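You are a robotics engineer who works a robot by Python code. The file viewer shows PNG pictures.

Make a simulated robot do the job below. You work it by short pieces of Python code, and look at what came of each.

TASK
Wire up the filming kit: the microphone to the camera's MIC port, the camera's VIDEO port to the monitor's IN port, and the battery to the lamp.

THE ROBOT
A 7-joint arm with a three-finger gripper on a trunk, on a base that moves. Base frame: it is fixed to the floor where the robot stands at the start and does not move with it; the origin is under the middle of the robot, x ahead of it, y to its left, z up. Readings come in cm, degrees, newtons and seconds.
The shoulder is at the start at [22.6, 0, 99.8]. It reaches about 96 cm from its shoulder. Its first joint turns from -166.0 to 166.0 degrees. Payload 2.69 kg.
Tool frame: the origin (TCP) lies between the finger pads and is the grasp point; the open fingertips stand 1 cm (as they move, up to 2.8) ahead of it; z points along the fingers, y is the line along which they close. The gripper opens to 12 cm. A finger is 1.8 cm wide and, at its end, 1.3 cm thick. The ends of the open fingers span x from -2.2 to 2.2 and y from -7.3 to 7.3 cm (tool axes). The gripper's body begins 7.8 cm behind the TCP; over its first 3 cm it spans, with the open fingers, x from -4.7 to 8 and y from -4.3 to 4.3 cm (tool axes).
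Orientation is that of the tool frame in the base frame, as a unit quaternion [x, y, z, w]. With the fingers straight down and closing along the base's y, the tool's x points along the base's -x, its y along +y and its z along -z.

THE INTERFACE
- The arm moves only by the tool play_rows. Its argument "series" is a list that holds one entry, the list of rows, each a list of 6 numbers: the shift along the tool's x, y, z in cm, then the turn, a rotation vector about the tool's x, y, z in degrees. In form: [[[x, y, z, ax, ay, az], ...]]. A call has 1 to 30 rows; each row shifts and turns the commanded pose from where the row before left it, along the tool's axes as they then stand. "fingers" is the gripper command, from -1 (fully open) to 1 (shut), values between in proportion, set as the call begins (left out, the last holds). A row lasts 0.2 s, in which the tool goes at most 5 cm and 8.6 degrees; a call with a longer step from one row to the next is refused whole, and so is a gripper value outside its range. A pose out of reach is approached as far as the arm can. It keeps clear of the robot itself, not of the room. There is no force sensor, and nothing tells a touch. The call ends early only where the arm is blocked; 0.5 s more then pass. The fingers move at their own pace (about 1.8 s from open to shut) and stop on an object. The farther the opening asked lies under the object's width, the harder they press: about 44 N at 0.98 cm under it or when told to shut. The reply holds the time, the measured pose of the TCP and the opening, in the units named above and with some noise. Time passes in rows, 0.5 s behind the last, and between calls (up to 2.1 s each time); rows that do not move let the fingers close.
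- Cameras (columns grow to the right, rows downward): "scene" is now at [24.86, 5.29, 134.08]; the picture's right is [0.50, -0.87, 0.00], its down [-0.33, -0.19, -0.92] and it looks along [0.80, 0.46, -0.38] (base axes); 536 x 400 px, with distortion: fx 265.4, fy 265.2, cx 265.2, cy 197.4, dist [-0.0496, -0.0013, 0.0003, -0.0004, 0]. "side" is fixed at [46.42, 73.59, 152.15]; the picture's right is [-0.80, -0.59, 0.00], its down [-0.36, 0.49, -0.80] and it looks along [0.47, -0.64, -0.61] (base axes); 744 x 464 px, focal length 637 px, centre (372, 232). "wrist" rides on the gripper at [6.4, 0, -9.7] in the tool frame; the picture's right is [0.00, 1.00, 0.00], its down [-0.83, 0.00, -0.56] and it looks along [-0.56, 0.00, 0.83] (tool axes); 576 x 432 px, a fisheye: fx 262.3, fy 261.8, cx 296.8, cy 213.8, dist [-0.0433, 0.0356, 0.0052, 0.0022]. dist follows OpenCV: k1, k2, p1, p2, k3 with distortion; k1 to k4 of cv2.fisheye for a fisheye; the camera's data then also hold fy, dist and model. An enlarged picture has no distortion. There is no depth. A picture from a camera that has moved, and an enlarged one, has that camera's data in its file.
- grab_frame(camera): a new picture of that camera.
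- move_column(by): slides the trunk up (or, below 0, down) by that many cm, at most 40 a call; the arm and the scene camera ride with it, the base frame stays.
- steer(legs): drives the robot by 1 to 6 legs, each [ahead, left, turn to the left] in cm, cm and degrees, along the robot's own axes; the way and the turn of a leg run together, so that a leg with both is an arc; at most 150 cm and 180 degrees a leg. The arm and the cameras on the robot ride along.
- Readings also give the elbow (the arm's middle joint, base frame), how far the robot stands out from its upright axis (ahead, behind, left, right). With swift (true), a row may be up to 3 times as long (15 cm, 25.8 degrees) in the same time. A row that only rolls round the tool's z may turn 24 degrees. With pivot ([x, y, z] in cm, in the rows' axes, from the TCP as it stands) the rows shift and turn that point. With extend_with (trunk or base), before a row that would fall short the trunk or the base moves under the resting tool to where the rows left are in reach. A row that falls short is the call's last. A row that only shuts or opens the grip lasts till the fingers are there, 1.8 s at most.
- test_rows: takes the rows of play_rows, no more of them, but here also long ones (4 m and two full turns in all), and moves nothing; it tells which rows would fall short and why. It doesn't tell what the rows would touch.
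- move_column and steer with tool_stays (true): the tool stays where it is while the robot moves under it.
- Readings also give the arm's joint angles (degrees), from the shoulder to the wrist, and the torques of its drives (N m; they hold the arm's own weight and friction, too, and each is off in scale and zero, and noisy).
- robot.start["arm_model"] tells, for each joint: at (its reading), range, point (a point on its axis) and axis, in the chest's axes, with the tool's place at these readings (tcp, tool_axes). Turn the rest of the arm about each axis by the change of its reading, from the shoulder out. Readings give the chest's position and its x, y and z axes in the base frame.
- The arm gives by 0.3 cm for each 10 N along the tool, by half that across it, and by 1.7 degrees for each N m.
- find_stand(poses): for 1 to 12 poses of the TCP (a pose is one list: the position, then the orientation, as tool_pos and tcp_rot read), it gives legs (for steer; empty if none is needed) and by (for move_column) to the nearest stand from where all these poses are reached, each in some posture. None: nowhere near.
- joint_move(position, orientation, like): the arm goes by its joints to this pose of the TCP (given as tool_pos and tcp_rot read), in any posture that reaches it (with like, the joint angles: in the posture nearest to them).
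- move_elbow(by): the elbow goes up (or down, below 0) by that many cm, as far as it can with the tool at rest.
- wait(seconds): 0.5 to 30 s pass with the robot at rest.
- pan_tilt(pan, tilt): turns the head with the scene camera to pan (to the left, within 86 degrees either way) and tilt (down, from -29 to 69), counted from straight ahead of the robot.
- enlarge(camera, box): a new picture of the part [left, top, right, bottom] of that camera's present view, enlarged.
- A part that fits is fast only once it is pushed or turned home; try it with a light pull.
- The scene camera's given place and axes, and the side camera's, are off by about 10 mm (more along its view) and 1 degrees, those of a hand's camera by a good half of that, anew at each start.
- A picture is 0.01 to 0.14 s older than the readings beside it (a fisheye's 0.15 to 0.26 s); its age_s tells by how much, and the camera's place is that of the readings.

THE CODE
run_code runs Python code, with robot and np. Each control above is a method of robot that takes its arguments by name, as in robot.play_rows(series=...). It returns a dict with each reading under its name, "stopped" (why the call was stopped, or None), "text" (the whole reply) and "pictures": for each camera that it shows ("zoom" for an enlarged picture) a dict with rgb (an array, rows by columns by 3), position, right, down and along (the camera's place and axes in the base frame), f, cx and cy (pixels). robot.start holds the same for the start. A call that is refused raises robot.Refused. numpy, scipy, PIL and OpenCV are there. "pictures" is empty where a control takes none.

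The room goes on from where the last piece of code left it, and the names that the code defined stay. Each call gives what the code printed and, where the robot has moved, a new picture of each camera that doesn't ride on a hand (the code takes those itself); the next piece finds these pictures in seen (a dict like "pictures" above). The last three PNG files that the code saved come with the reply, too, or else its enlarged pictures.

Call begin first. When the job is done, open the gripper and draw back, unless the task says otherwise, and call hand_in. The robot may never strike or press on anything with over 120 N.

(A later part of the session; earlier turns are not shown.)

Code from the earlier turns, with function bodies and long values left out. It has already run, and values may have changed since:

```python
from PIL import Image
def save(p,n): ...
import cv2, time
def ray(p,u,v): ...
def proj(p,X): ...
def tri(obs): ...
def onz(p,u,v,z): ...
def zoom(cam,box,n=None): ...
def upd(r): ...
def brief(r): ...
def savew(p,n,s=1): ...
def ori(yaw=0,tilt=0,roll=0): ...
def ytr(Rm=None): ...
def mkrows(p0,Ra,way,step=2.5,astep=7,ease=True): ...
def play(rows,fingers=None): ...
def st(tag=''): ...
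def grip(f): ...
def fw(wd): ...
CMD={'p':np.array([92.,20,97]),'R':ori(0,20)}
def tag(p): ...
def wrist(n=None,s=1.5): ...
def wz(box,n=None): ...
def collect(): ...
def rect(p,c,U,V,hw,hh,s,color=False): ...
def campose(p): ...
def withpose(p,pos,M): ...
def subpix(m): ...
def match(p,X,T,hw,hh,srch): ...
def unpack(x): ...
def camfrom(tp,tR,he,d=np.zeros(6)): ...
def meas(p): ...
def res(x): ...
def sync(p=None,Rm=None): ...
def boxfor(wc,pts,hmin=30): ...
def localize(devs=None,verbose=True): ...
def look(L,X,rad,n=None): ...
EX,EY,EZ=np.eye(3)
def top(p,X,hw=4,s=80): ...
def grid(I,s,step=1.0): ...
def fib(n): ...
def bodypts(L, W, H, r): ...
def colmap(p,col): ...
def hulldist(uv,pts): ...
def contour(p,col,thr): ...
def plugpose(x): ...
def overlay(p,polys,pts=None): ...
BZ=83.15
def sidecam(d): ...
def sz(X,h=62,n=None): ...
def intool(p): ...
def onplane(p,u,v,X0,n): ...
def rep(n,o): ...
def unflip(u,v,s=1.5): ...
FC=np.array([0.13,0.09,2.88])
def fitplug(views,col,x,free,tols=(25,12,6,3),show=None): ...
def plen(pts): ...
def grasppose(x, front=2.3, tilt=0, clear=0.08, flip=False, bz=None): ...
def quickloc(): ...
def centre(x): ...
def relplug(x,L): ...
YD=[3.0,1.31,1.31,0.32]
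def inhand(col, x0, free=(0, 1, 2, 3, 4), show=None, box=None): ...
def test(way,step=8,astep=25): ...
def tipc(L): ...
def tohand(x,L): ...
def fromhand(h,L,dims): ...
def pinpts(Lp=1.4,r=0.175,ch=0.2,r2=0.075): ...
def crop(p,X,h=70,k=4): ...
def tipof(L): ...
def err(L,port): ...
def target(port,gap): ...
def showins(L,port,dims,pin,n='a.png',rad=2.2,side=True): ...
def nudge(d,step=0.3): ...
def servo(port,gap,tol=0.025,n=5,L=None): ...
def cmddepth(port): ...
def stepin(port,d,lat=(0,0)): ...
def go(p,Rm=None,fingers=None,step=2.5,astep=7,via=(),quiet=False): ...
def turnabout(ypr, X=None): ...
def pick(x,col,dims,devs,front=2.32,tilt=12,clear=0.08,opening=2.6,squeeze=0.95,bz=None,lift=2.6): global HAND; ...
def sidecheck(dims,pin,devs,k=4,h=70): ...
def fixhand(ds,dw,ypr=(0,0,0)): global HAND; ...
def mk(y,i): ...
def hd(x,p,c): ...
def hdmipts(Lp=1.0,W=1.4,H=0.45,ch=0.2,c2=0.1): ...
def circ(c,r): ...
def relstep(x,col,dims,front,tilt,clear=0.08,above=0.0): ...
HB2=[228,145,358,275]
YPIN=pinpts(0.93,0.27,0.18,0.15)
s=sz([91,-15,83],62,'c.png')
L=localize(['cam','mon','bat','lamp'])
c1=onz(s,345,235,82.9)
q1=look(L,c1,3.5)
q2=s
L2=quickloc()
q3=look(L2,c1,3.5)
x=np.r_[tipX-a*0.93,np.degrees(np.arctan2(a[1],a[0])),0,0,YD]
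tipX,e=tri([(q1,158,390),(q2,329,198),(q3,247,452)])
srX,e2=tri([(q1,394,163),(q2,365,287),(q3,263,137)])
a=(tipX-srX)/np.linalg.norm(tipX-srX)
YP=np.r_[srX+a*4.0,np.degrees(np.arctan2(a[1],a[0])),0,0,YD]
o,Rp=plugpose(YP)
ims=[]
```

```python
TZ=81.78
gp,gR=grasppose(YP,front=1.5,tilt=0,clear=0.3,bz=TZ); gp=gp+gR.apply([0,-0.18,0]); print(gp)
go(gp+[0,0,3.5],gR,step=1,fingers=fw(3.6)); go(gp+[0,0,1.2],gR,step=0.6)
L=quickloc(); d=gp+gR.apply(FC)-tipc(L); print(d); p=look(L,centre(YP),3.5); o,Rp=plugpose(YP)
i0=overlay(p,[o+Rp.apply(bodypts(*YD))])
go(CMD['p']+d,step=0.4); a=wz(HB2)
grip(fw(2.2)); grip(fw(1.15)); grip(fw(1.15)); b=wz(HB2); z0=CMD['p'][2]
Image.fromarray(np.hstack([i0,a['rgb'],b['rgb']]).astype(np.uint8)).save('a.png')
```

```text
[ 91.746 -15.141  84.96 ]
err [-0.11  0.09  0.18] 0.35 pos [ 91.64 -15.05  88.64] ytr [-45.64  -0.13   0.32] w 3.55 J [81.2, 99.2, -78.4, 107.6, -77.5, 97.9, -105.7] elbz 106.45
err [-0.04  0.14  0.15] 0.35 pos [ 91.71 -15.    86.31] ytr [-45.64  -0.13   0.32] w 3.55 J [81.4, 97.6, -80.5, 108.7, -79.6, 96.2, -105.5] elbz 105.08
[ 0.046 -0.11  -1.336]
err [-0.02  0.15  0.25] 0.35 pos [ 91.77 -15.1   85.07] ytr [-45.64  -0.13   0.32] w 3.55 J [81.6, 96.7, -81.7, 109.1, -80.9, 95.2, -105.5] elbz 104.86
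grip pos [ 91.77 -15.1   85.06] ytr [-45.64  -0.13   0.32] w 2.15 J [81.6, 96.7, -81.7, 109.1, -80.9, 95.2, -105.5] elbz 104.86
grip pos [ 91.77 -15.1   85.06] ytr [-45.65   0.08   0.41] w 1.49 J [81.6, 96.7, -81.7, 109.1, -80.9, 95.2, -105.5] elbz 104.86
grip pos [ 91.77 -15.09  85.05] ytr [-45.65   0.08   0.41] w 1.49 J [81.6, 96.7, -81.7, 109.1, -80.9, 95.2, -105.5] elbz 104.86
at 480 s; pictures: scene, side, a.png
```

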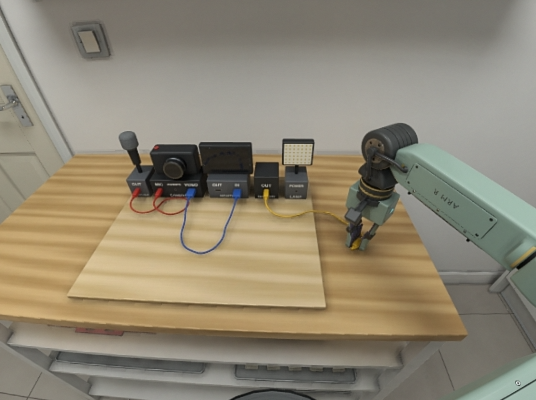

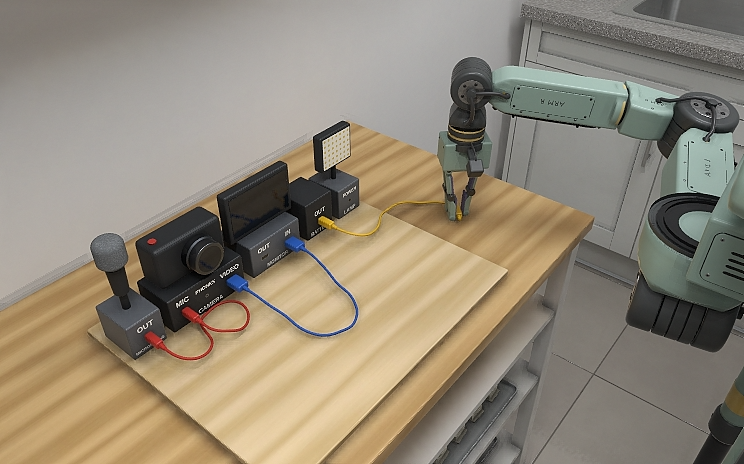

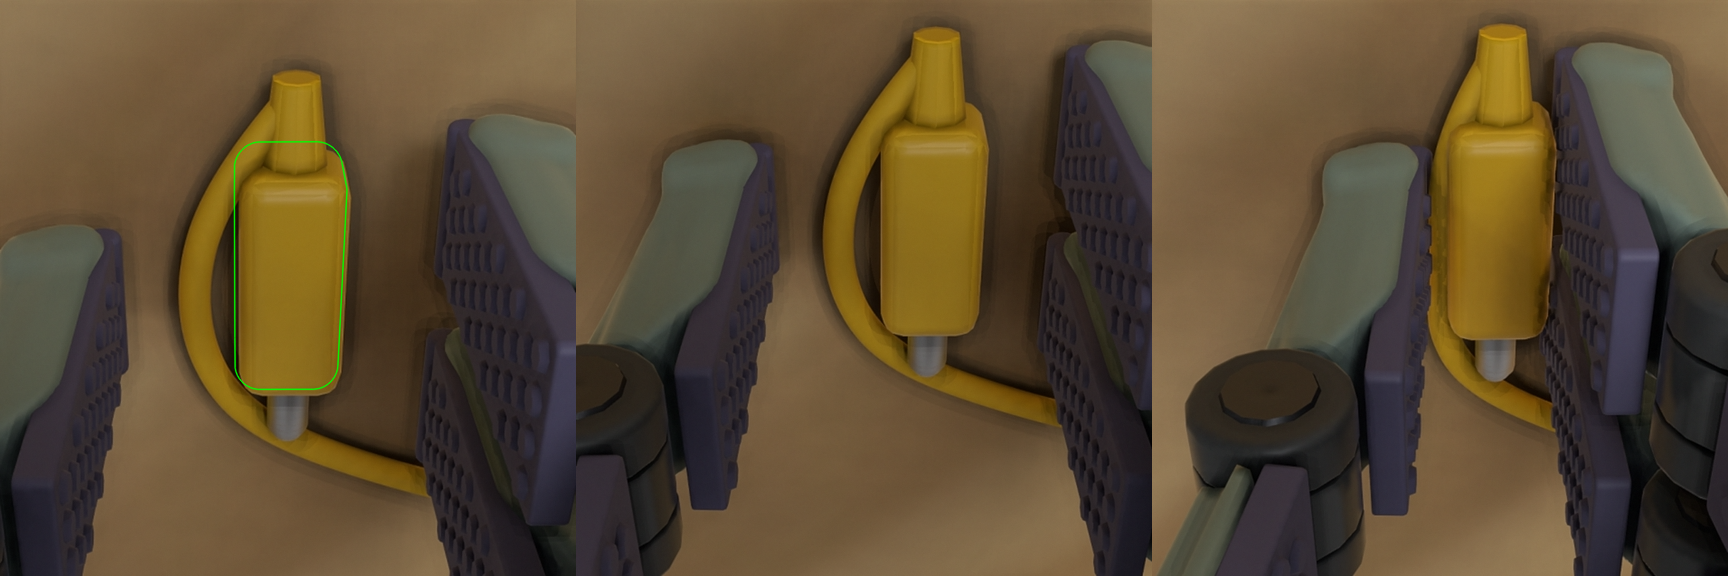

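```python
go(CMD['p']+[0.5,1,3.5],step=0.6); wrist('a.png')
go([93,-2,z0+3.5],ori(-5,0),step=0.6,astep=4); wrist('b.png'); sz([98,-3,85],90,'c.png')
```

```text
err [-0.15  0.18 -0.06] 0.37 pos [ 92.14 -14.07  88.26] ytr [-45.64  -0.03   0.36] w 1.49 J [79.8, 99.2, -78.8, 107.3, -77.7, 97.4, -104.7] elbz 106.04
err [-0.12  0.32  0.1 ] 0.29 pos [92.88 -1.68 88.42] ytr [-4.81  0.23  0.01] w 1.43 J [67.4, 98.5, -76.9, 113.4, -77.0, 98.2, -127.0] elbz 105.93
at 487 s; pictures: scene, side, a.png, b.png, c.png
```

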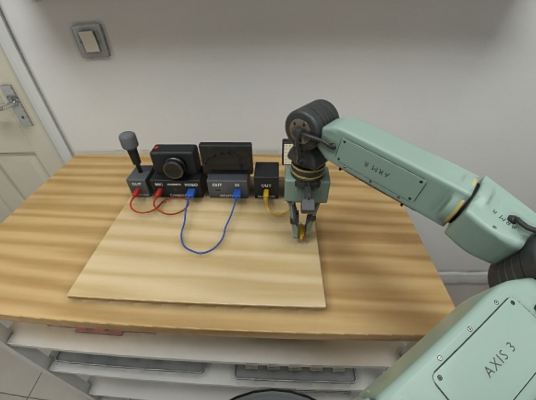

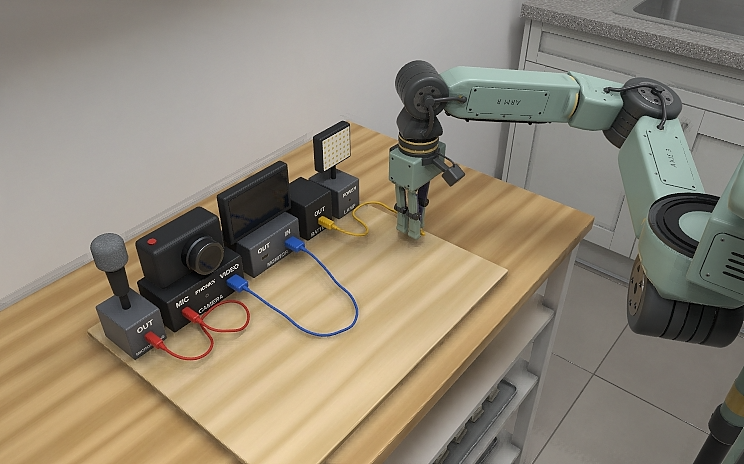

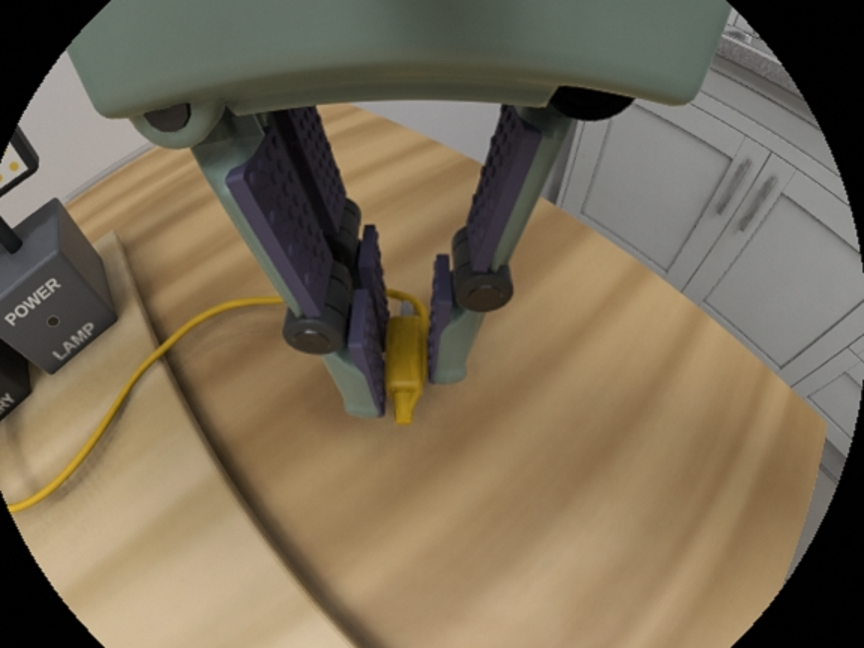

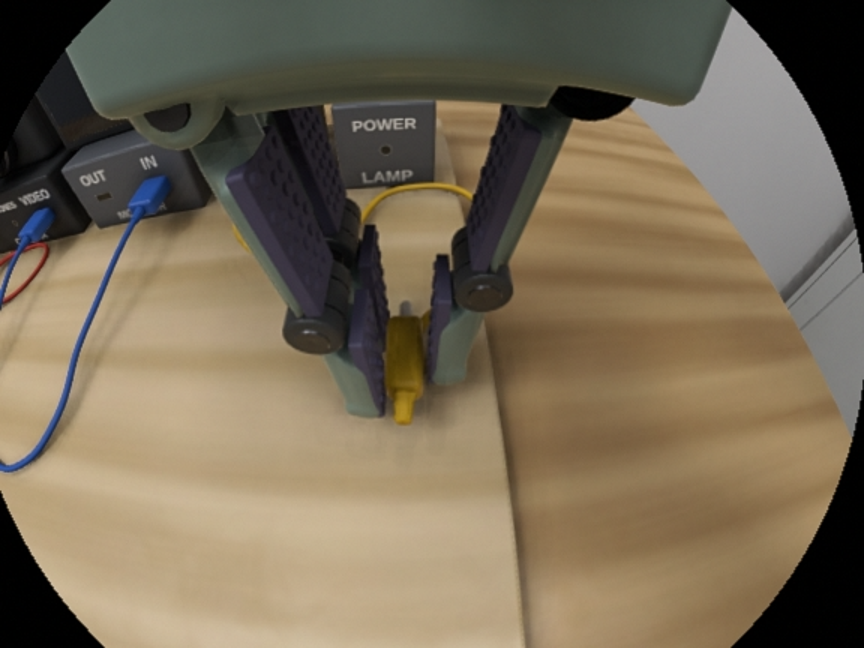

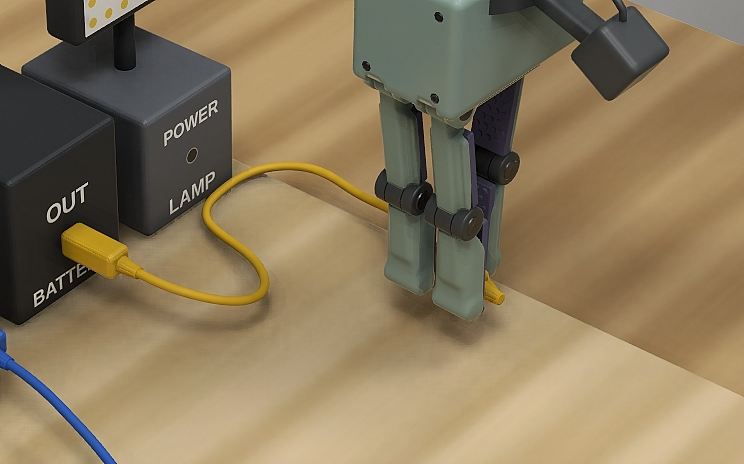

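```python
go([94.5,-1.8,z0+3.0],ori(15,0),step=0.6,astep=4)
go([94.5,-1.8,z0+(BZ-TZ)+0.1],step=0.4)
grip(fw(2.5)); grip(fw(4.5)); go([94,-2,91],ori(10,10),step=0.8,fingers=fw(7))
wrist('b.png'); sz([97,-3,85],90,'c.png')
```

```text
err [-0.11  0.23  0.1 ] 0.24 pos [94.39 -1.57 87.92] ytr [15.06  0.03  0.23] w 1.43 J [65.1, 96.8, -77.1, 110.5, -78.8, 99.5, -147.6] elbz 104.85
err [-0.03  0.3   0.26] 0.24 pos [94.47 -1.5  86.55] ytr [15.06  0.03  0.23] w 1.43 J [65.3, 95.7, -78.6, 111.3, -80.3, 98.4, -147.3] elbz 104.3
grip pos [94.48 -1.52 86.51] ytr [15.06  0.03  0.23] w 2.43 J [65.3, 95.7, -78.6, 111.3, -80.3, 98.4, -147.3] elbz 104.3
grip pos [94.47 -1.52 86.51] ytr [14.93  0.03  0.23] w 4.44 J [65.3, 95.7, -78.6, 111.3, -80.3, 98.4, -147.3] elbz 104.3
err [-0.11  0.09  0.07] 0.23 pos [93.89 -1.91 91.07] ytr [ 9.9  10.15  0.16] w 6.95 J [70.8, 97.1, -71.5, 117.3, -81.4, 94.9, -141.3] elbz 105.25
at 492 s; pictures: scene, side, b.png, c.png
```

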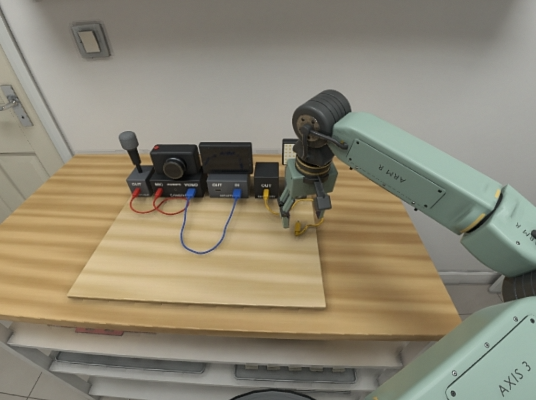

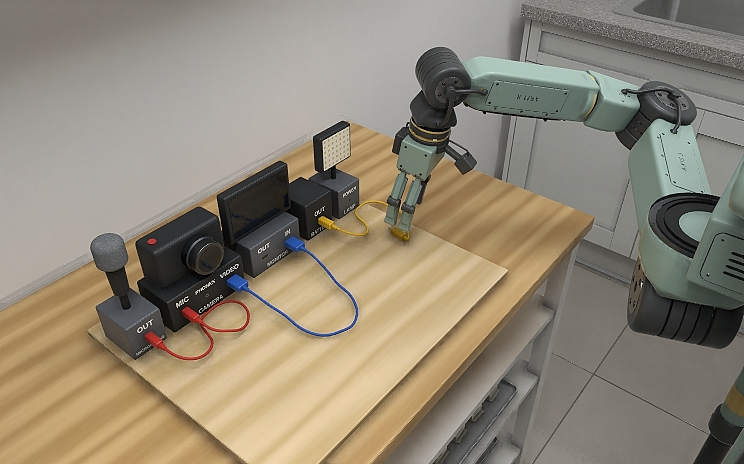

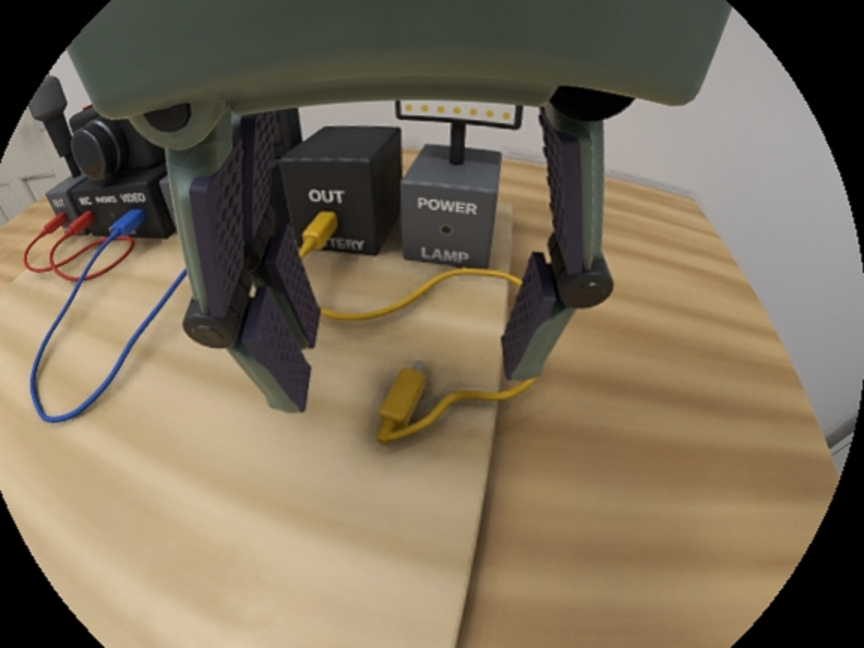

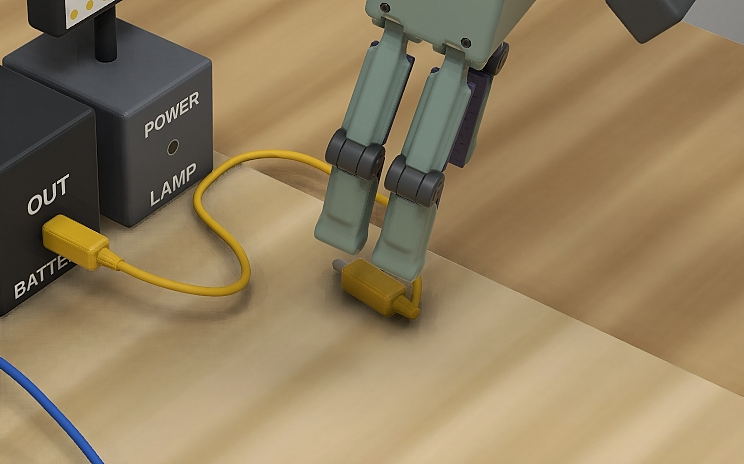

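```python
L=localize(['mon','bat','lamp']); c1=np.array([94.5,-1.5,83.8]); q1=look(L,c1,5.5); q2=sz(c1,62)
x=fitplug([q1],'yellow',np.r_[96,-1.6,83.8,-12,0,0,YD],[0,1,3],tols=(30,15,8,4,2))
YP=fitplug([q1,q2],'yellow',x,[0,1,3],tols=(4,2),show='a.png')
o,Rp=plugpose(YP)
I=rect(q1,o-Rp.apply([1.5,0,0.2]),-Rp.apply(EY),-Rp.apply(EX),5,5,60,True); Image.fromarray(grid(I,60)).save('b.png')
```

```text
loc n 6 rms 0.05 d [ 0.07  0.03 -0.02 -0.03 -0.03  0.07] tp [94.017 -1.85  91.072] ytr [10.17 10.18  0.09] tp-cmd [0.02 0.15 0.07]
fit [ 96.54   -1.316  83.8   -10.244   0.      0.      3.      1.31    1.31    0.32 ] rms 0.59 [115]
fit [ 96.529  -1.31   83.8   -10.47    0.      0.      3.      1.31    1.31    0.32 ] rms 0.87 [113, 78]
at 493 s; pictures: scene, side, a.png, b.png
```

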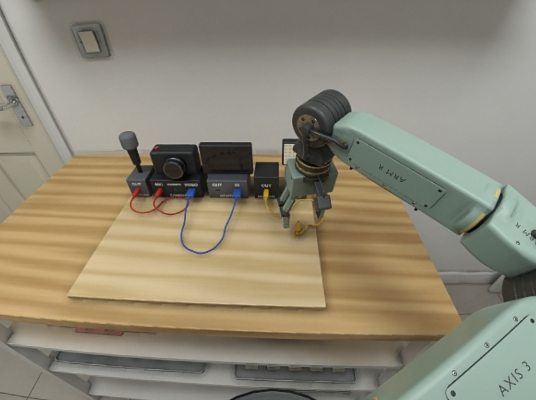

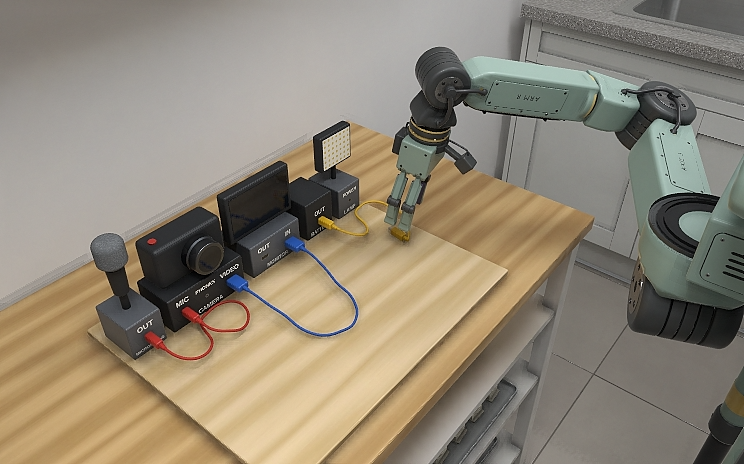

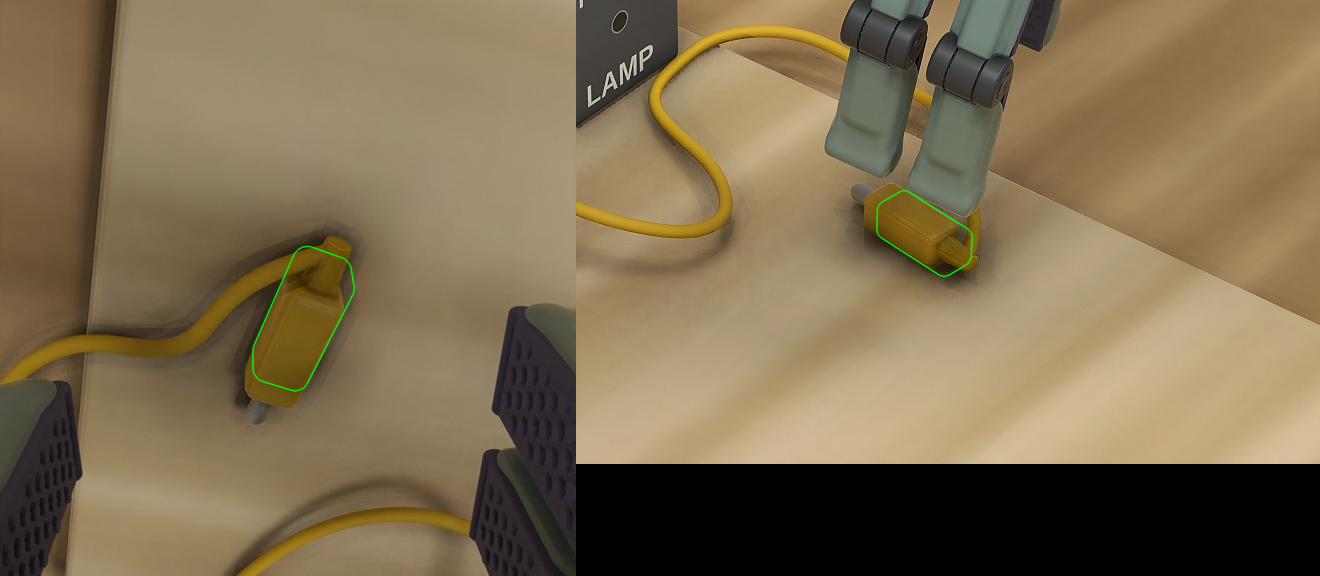

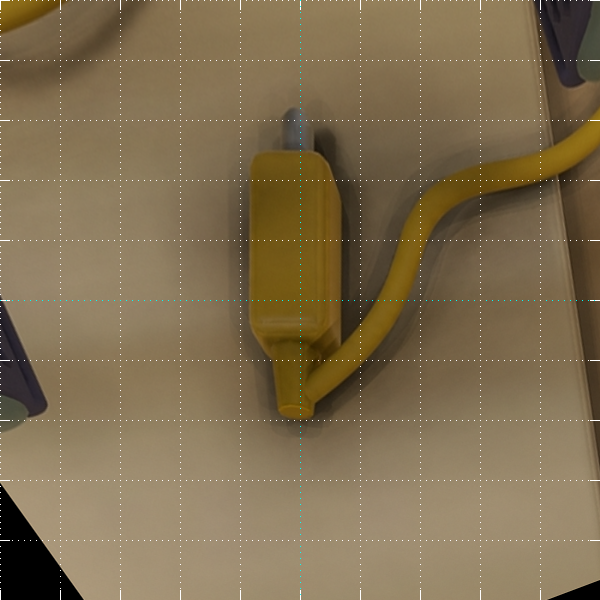

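```python
tipX,e=tri([(q1,258,411),(q2,282,192)]); srX,e2=tri([(q1,336,243),(q2,395,262)]); print(tipX,e,srX,e2,np.linalg.norm(tipX-srX))
a=(tipX-srX)/np.linalg.norm(tipX-srX)
YP=np.r_[srX+a*4.0,np.degrees(np.arctan2(a[1],a[0])),0,0,YD]; YP[2]=83.8; print(YP)
o,Rp=plugpose(YP); qw=look(L,o+[2,0,0],9)
I=rect(qw,o-[0,0,0.4],-Rp.apply(EY),-Rp.apply(EX),9,9,36,True); I=grid(I,36)
ims=[overlay(p,[o+Rp.apply(bodypts(*YD)),o+Rp.apply(YPIN)]) for p in (q1,q2)]
Image.fromarray(np.hstack([np.pad(i,((0,648-i.shape[0]),(0,0),(0,0))) for i in ims+[I]])).save('a.png')
```

```text
[97.723 -1.502 83.781] [0.036, 0.036] [93.153 -0.714 83.8  ] [0.005, 0.005] 4.637597494101977
[97.095 -1.393 83.8   -9.788  0.     0.     3.     1.31   1.31   0.32 ]
at 493 s; pictures: a.png
```

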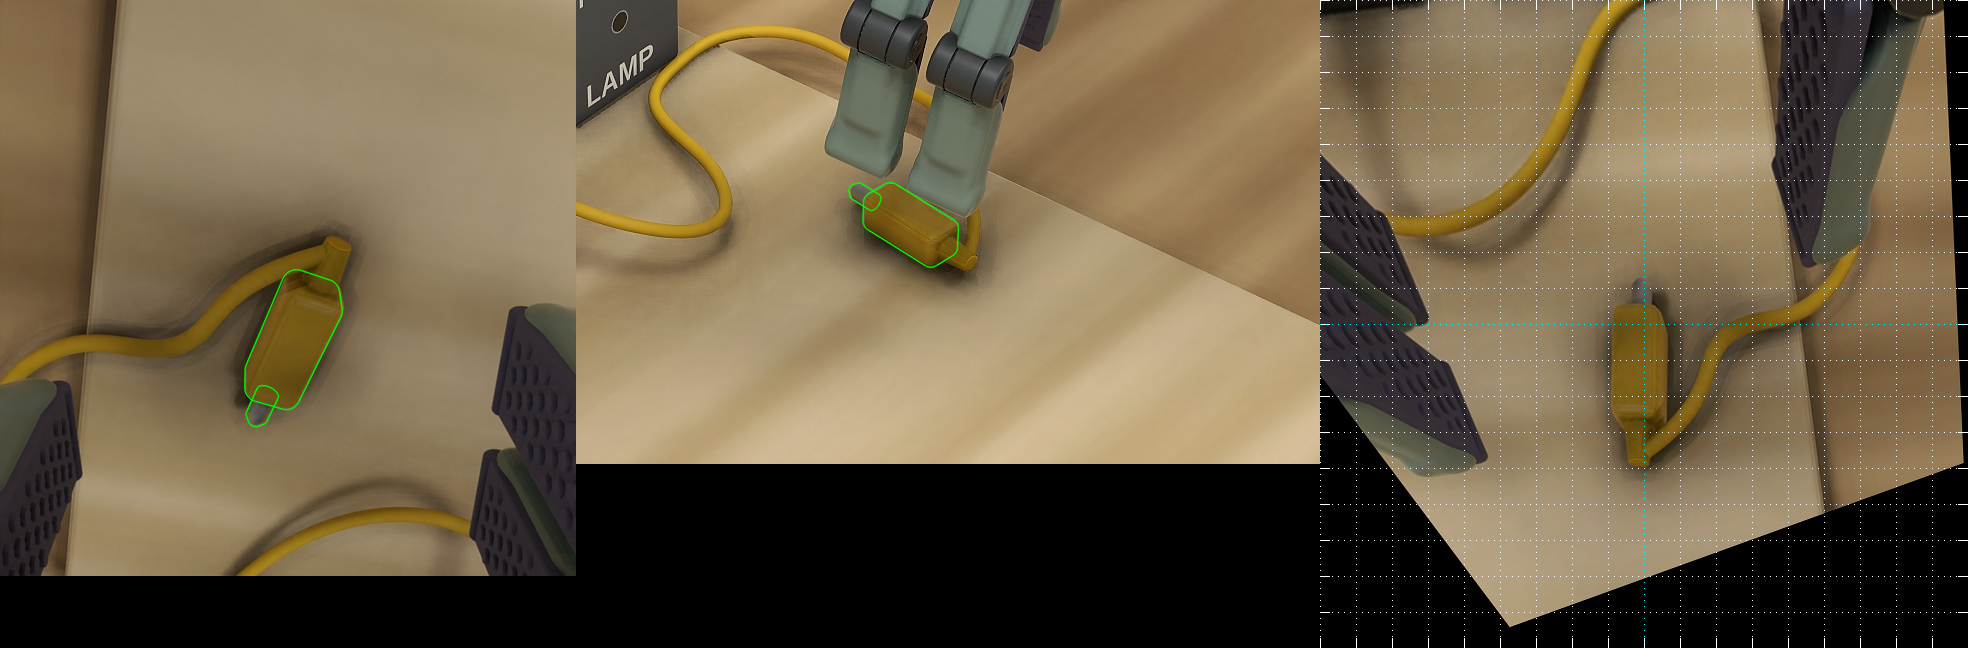

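```python
gp,gR=grasppose(YP,front=-1.15,tilt=0,clear=0.25); ax=Rp.apply(EX)
go(gp+[0,0,3.5],gR,step=1,fingers=fw(2.1)); go(gp+[0,0,1.2],gR,step=0.6)
L=localize(['mon','bat','lamp']); d=gp+gR.apply(FC)-tipc(L); print(d)
go(CMD['p']+d,step=0.4); HB3=[208,100,388,280]; i1=wz(HB3)
go(CMD['p']-ax*2.5,step=0.25); i2=wz(HB3)
Image.fromarray(np.hstack([i1['rgb'][::-1,::-1],i2['rgb'][::-1,::-1]]).astype(np.uint8)).save('a.png')
```

```text
err [-0.08  0.25  0.23] 0.08 pos [98.26 -1.45 90.01] ytr [-9.87 -0.    0.  ] w 2.04 J [60.3, 100.2, -78.1, 101.5, -77.4, 99.4, -126.5] elbz 106.73
err [0.12 0.14 0.03] 0.08 pos [98.46 -1.56 87.51] ytr [-9.87 -0.    0.  ] w 2.04 J [60.6, 98.4, -80.1, 102.7, -79.5, 97.6, -126.3] elbz 105.81
loc n 4 rms 0.01 d [-0.05 -0.03 -0.08 -0.    0.04 -0.01] tp [98.405 -1.552 87.471] ytr [-9.77 -0.06  0.08] tp-cmd [ 0.06  0.15 -0.01]
[-0.062 -0.152 -1.191]
err [-0.22  0.21  0.26] 0.18 pos [98.06 -1.64 86.55] ytr [-9.87  0.1   0.12] w 2.04 J [61.1, 97.7, -81.0, 103.6, -80.4, 96.8, -126.1] elbz 105.12
err [-0.05  0.19  0.15] 0.12 pos [95.77 -1.24 86.44] ytr [-9.76  0.11  0.01] w 2.04 J [63.6, 97.6, -80.2, 108.8, -79.7, 96.6, -123.3] elbz 105.27
at 500 s; pictures: scene, side, a.png
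```

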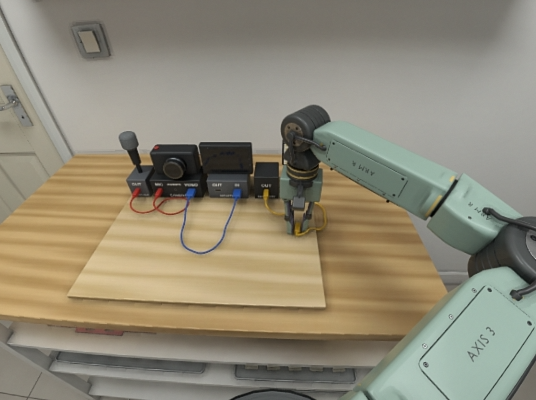

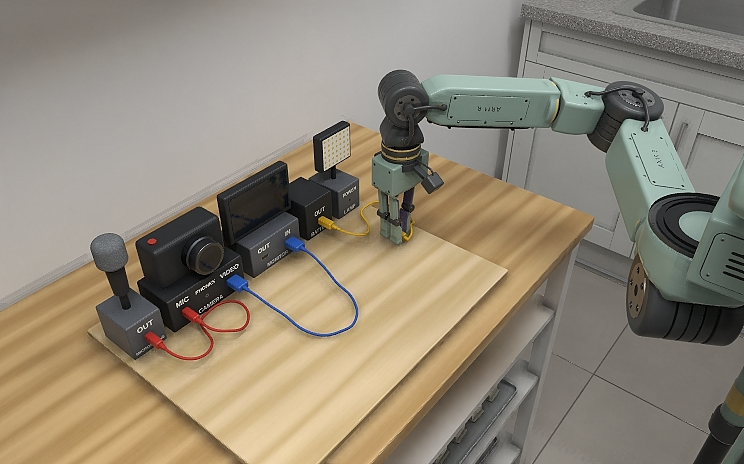

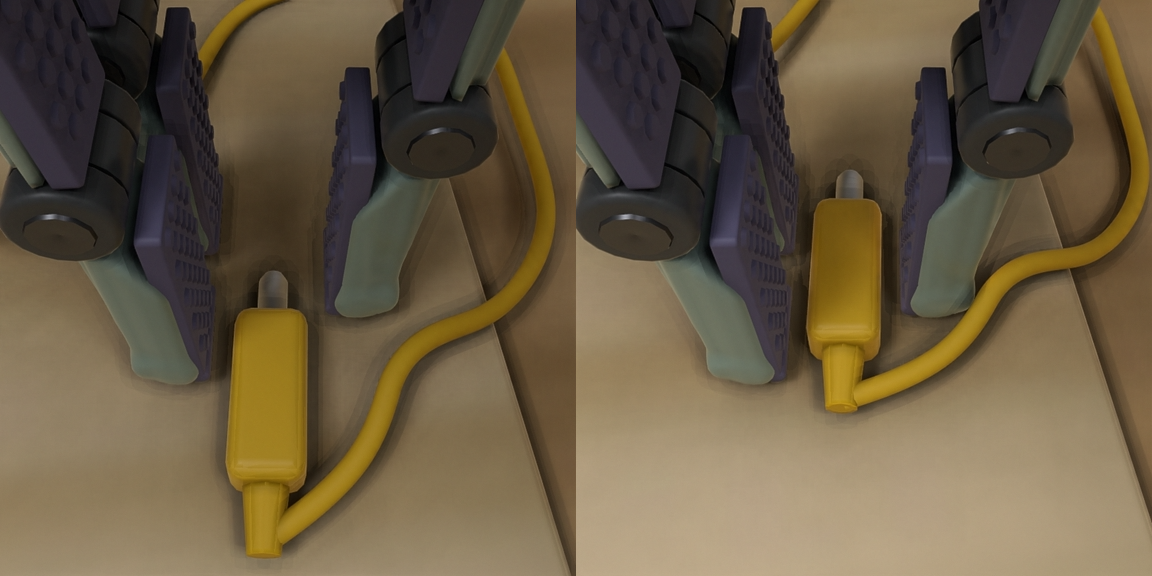

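```python
go(CMD['p']-ax*1.0+[0,0,-0.08],step=0.25); robot.wait(seconds=.5); i1=wz(HB3)
go(CMD['p']-ax*1.2,step=0.25); robot.wait(seconds=1.5); i2=wz(HB3)
Image.fromarray(np.hstack([i1['rgb'][::-1,::-1],i2['rgb'][::-1,::-1]]).astype(np.uint8)).save('a.png')
```

```text
err [-0.06  0.27  0.09] 0.18 pos [94.77 -0.99 86.3 ] ytr [-9.87  0.1   0.12] w 2.04 J [64.6, 97.5, -80.0, 110.9, -79.4, 96.5, -122.2] elbz 104.78
err [-0.16  0.19  0.17] 0.17 pos [93.49 -0.86 86.38] ytr [-9.76  0.1   0.12] w 2.04 J [65.8, 97.5, -79.5, 113.2, -78.9, 96.5, -121.1] elbz 105.18
at 504 s; pictures: scene, side, a.png
```

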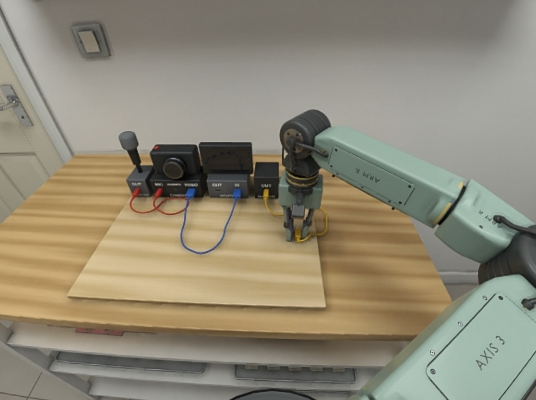

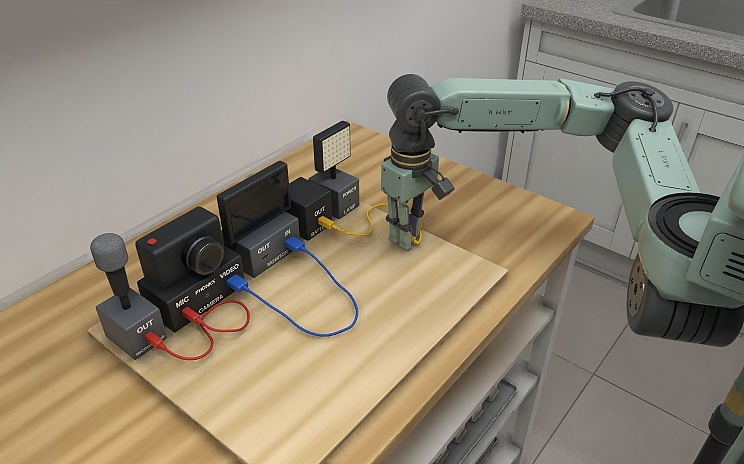

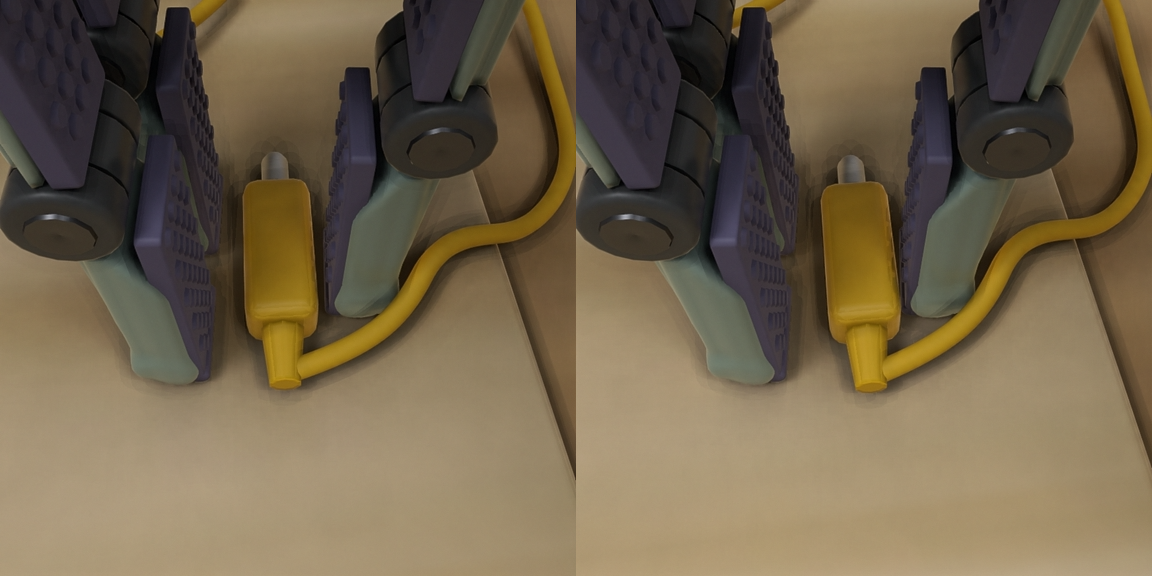

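```python
grip(fw(0.7)); grip(fw(0.7)); z0=CMD['p'][2]
go(CMD['p']+[0,0,5],step=0.6); wrist('a.png')
go([101,-1,z0+5],ori(15,0),step=0.6,astep=4); wrist('b.png'); sz([100,-3,86],90,'c.png')
```

```text
grip pos [93.49 -0.86 86.37] ytr [-9.76 -0.01  0.11] w 1.3 J [65.8, 97.5, -79.5, 113.2, -78.9, 96.5, -121.1] elbz 105.18
grip pos [93.49 -0.86 86.37] ytr [-9.76  0.1   0.12] w 1.3 J [65.8, 97.5, -79.5, 113.2, -78.9, 96.5, -121.1] elbz 105.18
err [-0.01  0.3   0.21] 0.12 pos [93.64 -0.75 91.42] ytr [-9.76 -0.01  0.11] w 1.3 J [66.1, 104.3, -76.6, 110.3, -71.9, 97.1, -122.7] elbz 109.23
err [-0.22  0.17  0.26] 0.40 pos [100.78  -0.83  91.47] ytr [15.4 -0.   0. ] w 1.3 J [56.3, 102.1, -78.8, 95.2, -76.8, 99.7, -153.7] elbz 108.45
at 511 s; pictures: scene, side, a.png, b.png, c.png
```

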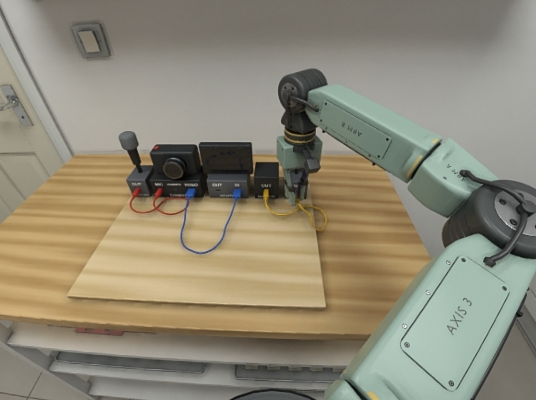

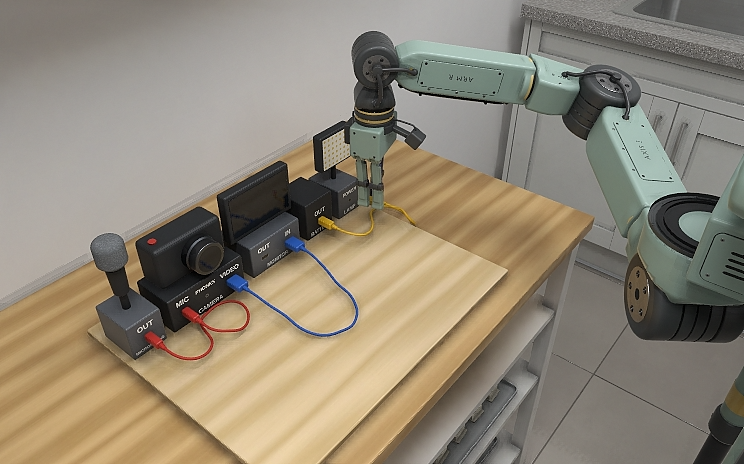

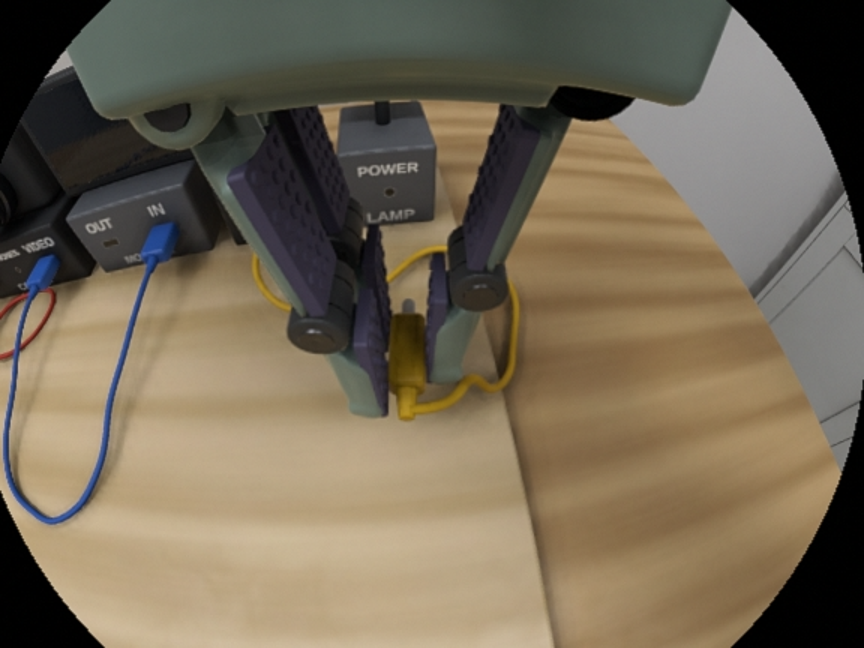

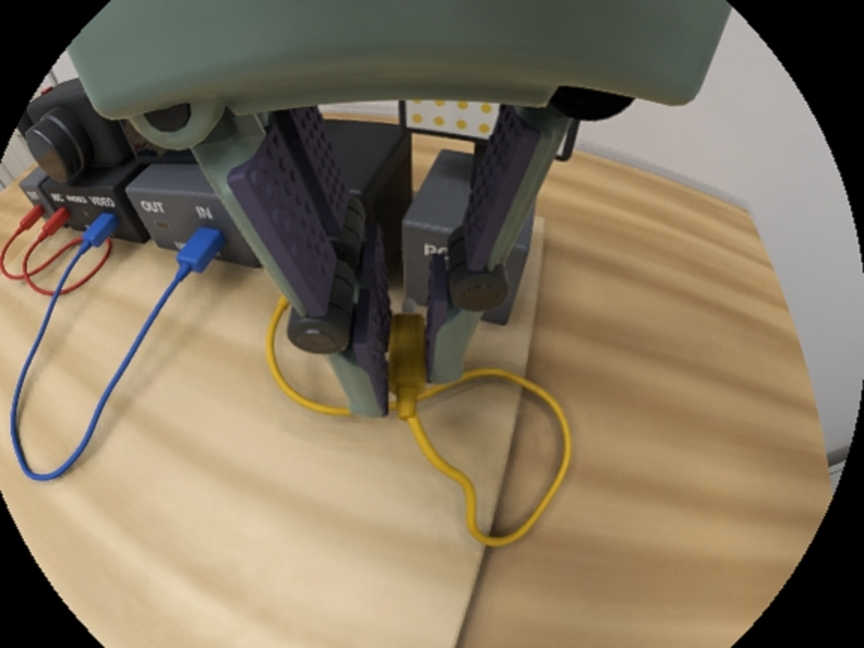

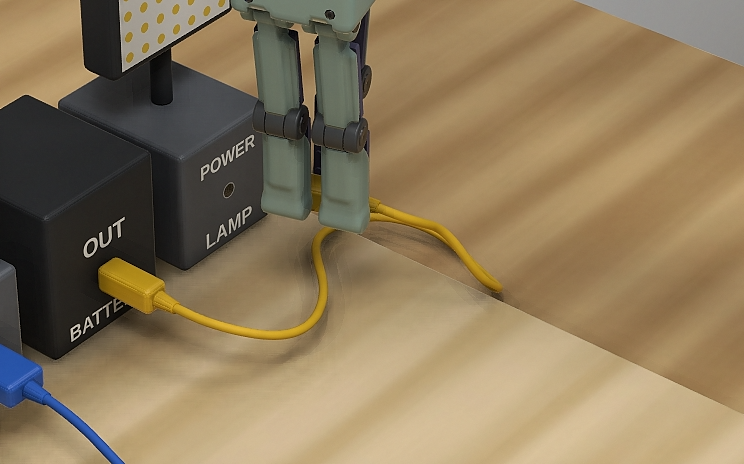

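```python
way=[([98,3,z0+4],ori(30,0)),([95,2,z0+1.5],ori(30,0))]
if test(way): go(way[-1][0],way[-1][1],via=way[:-1],step=0.5,astep=4)
wrist('b.png'); sz([97,0,85],90,'c.png')
```

```text
every row is in reach
err [-0.04  0.22  0.18] 0.36 pos [94.96  2.22 87.89] ytr [30.02  0.36  0.02] w 1.3 J [60.8, 98.6, -78.4, 110.5, -77.7, 97.4, -158.2] elbz 105.98
at 515 s; pictures: scene, side, b.png, c.png
```

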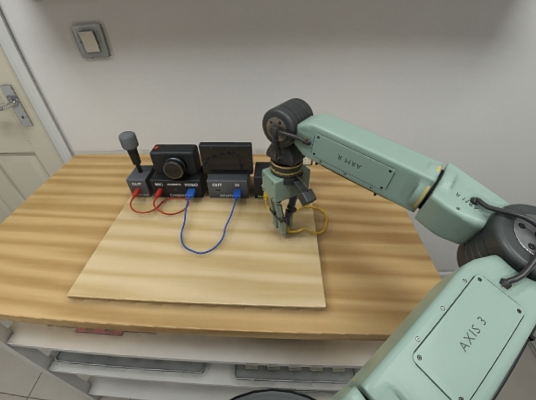

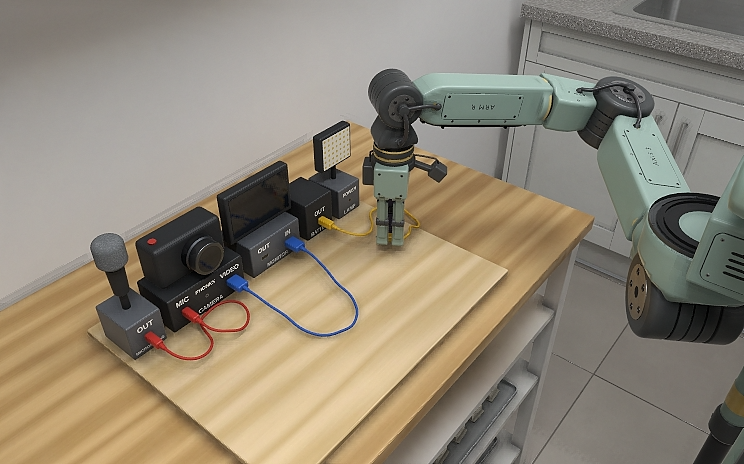

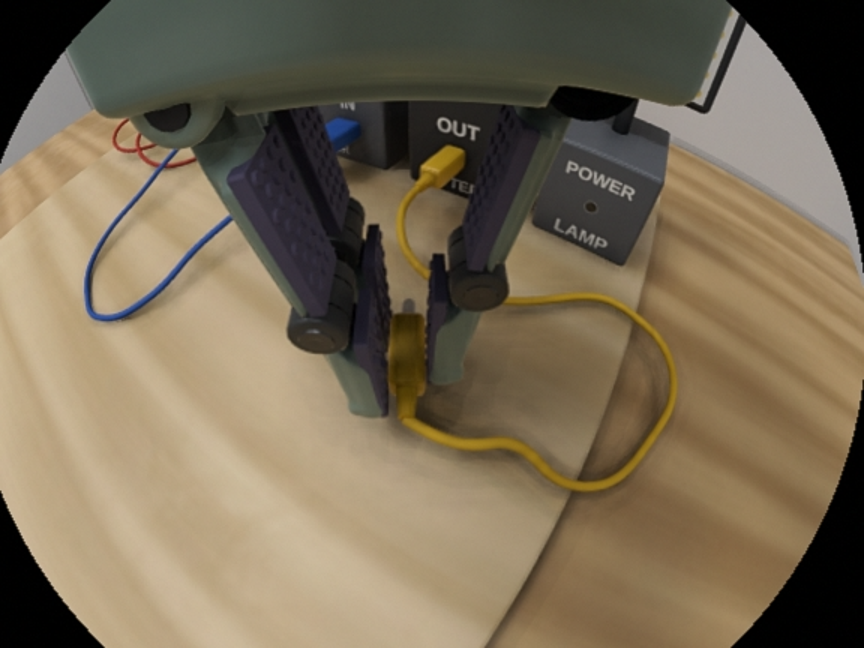

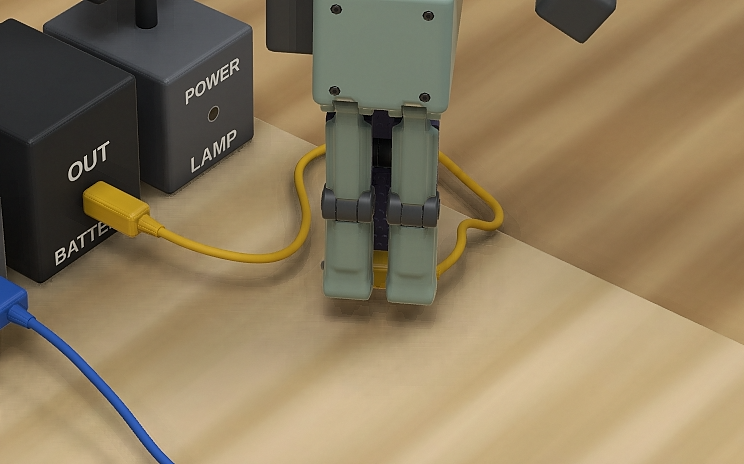

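```python
go([95,2,z0+0.02],step=0.4); grip(fw(2.6)); go([94,1.5,91],ori(25,12),step=0.8,fingers=fw(7))
L=localize(['mon','bat','lamp']); c1=np.array([95.4,2.4,83.8]); q1=look(L,c1,3.5); q2=sz(c1,62); wrist('b.png')
x=fitplug([q1],'yellow',np.r_[96.5,3.0,83.8,30,0,0,YD],[0,1,3],tols=(40,20,10,4,2))
YP=fitplug([q1,q2],'yellow',x,[0,1,3],tols=(4,2),show='a.png')
```

```text
err [-0.03  0.12  0.21] 0.26 pos [94.97  2.12 86.44] ytr [30.02  0.25  0.05] w 1.3 J [60.9, 97.5, -79.9, 111.1, -79.2, 96.4, -158.1] elbz 105.16
grip pos [94.97  2.13 86.44] ytr [30.02  0.25  0.05] w 2.61 J [60.9, 97.6, -79.9, 111.1, -79.2, 96.4, -158.0] elbz 105.13
err [-0.07  0.21  0.04] 0.37 pos [93.93  1.71 91.04] ytr [25.32 12.03  0.12] w 7.03 J [68.7, 97.4, -71.6, 118.7, -79.9, 91.6, -152.6] elbz 105.25
loc n 5 rms 0.12 d [ 0.08  0.06  0.   -0.11  0.13 -0.02] tp [93.997  1.783 91.063] ytr [25.41 11.85  0.09] tp-cmd [-0.    0.28  0.06]
fit [96.359  3.011 83.8   29.533  0.     0.     3.     1.31   1.31   0.32 ] rms 0.94 [352]
fit [96.352  3.011 83.8   29.572  0.     0.     3.     1.31   1.31   0.32 ] rms 0.99 [361, 138]
at 519 s; pictures: scene, side, b.png, a.png
```

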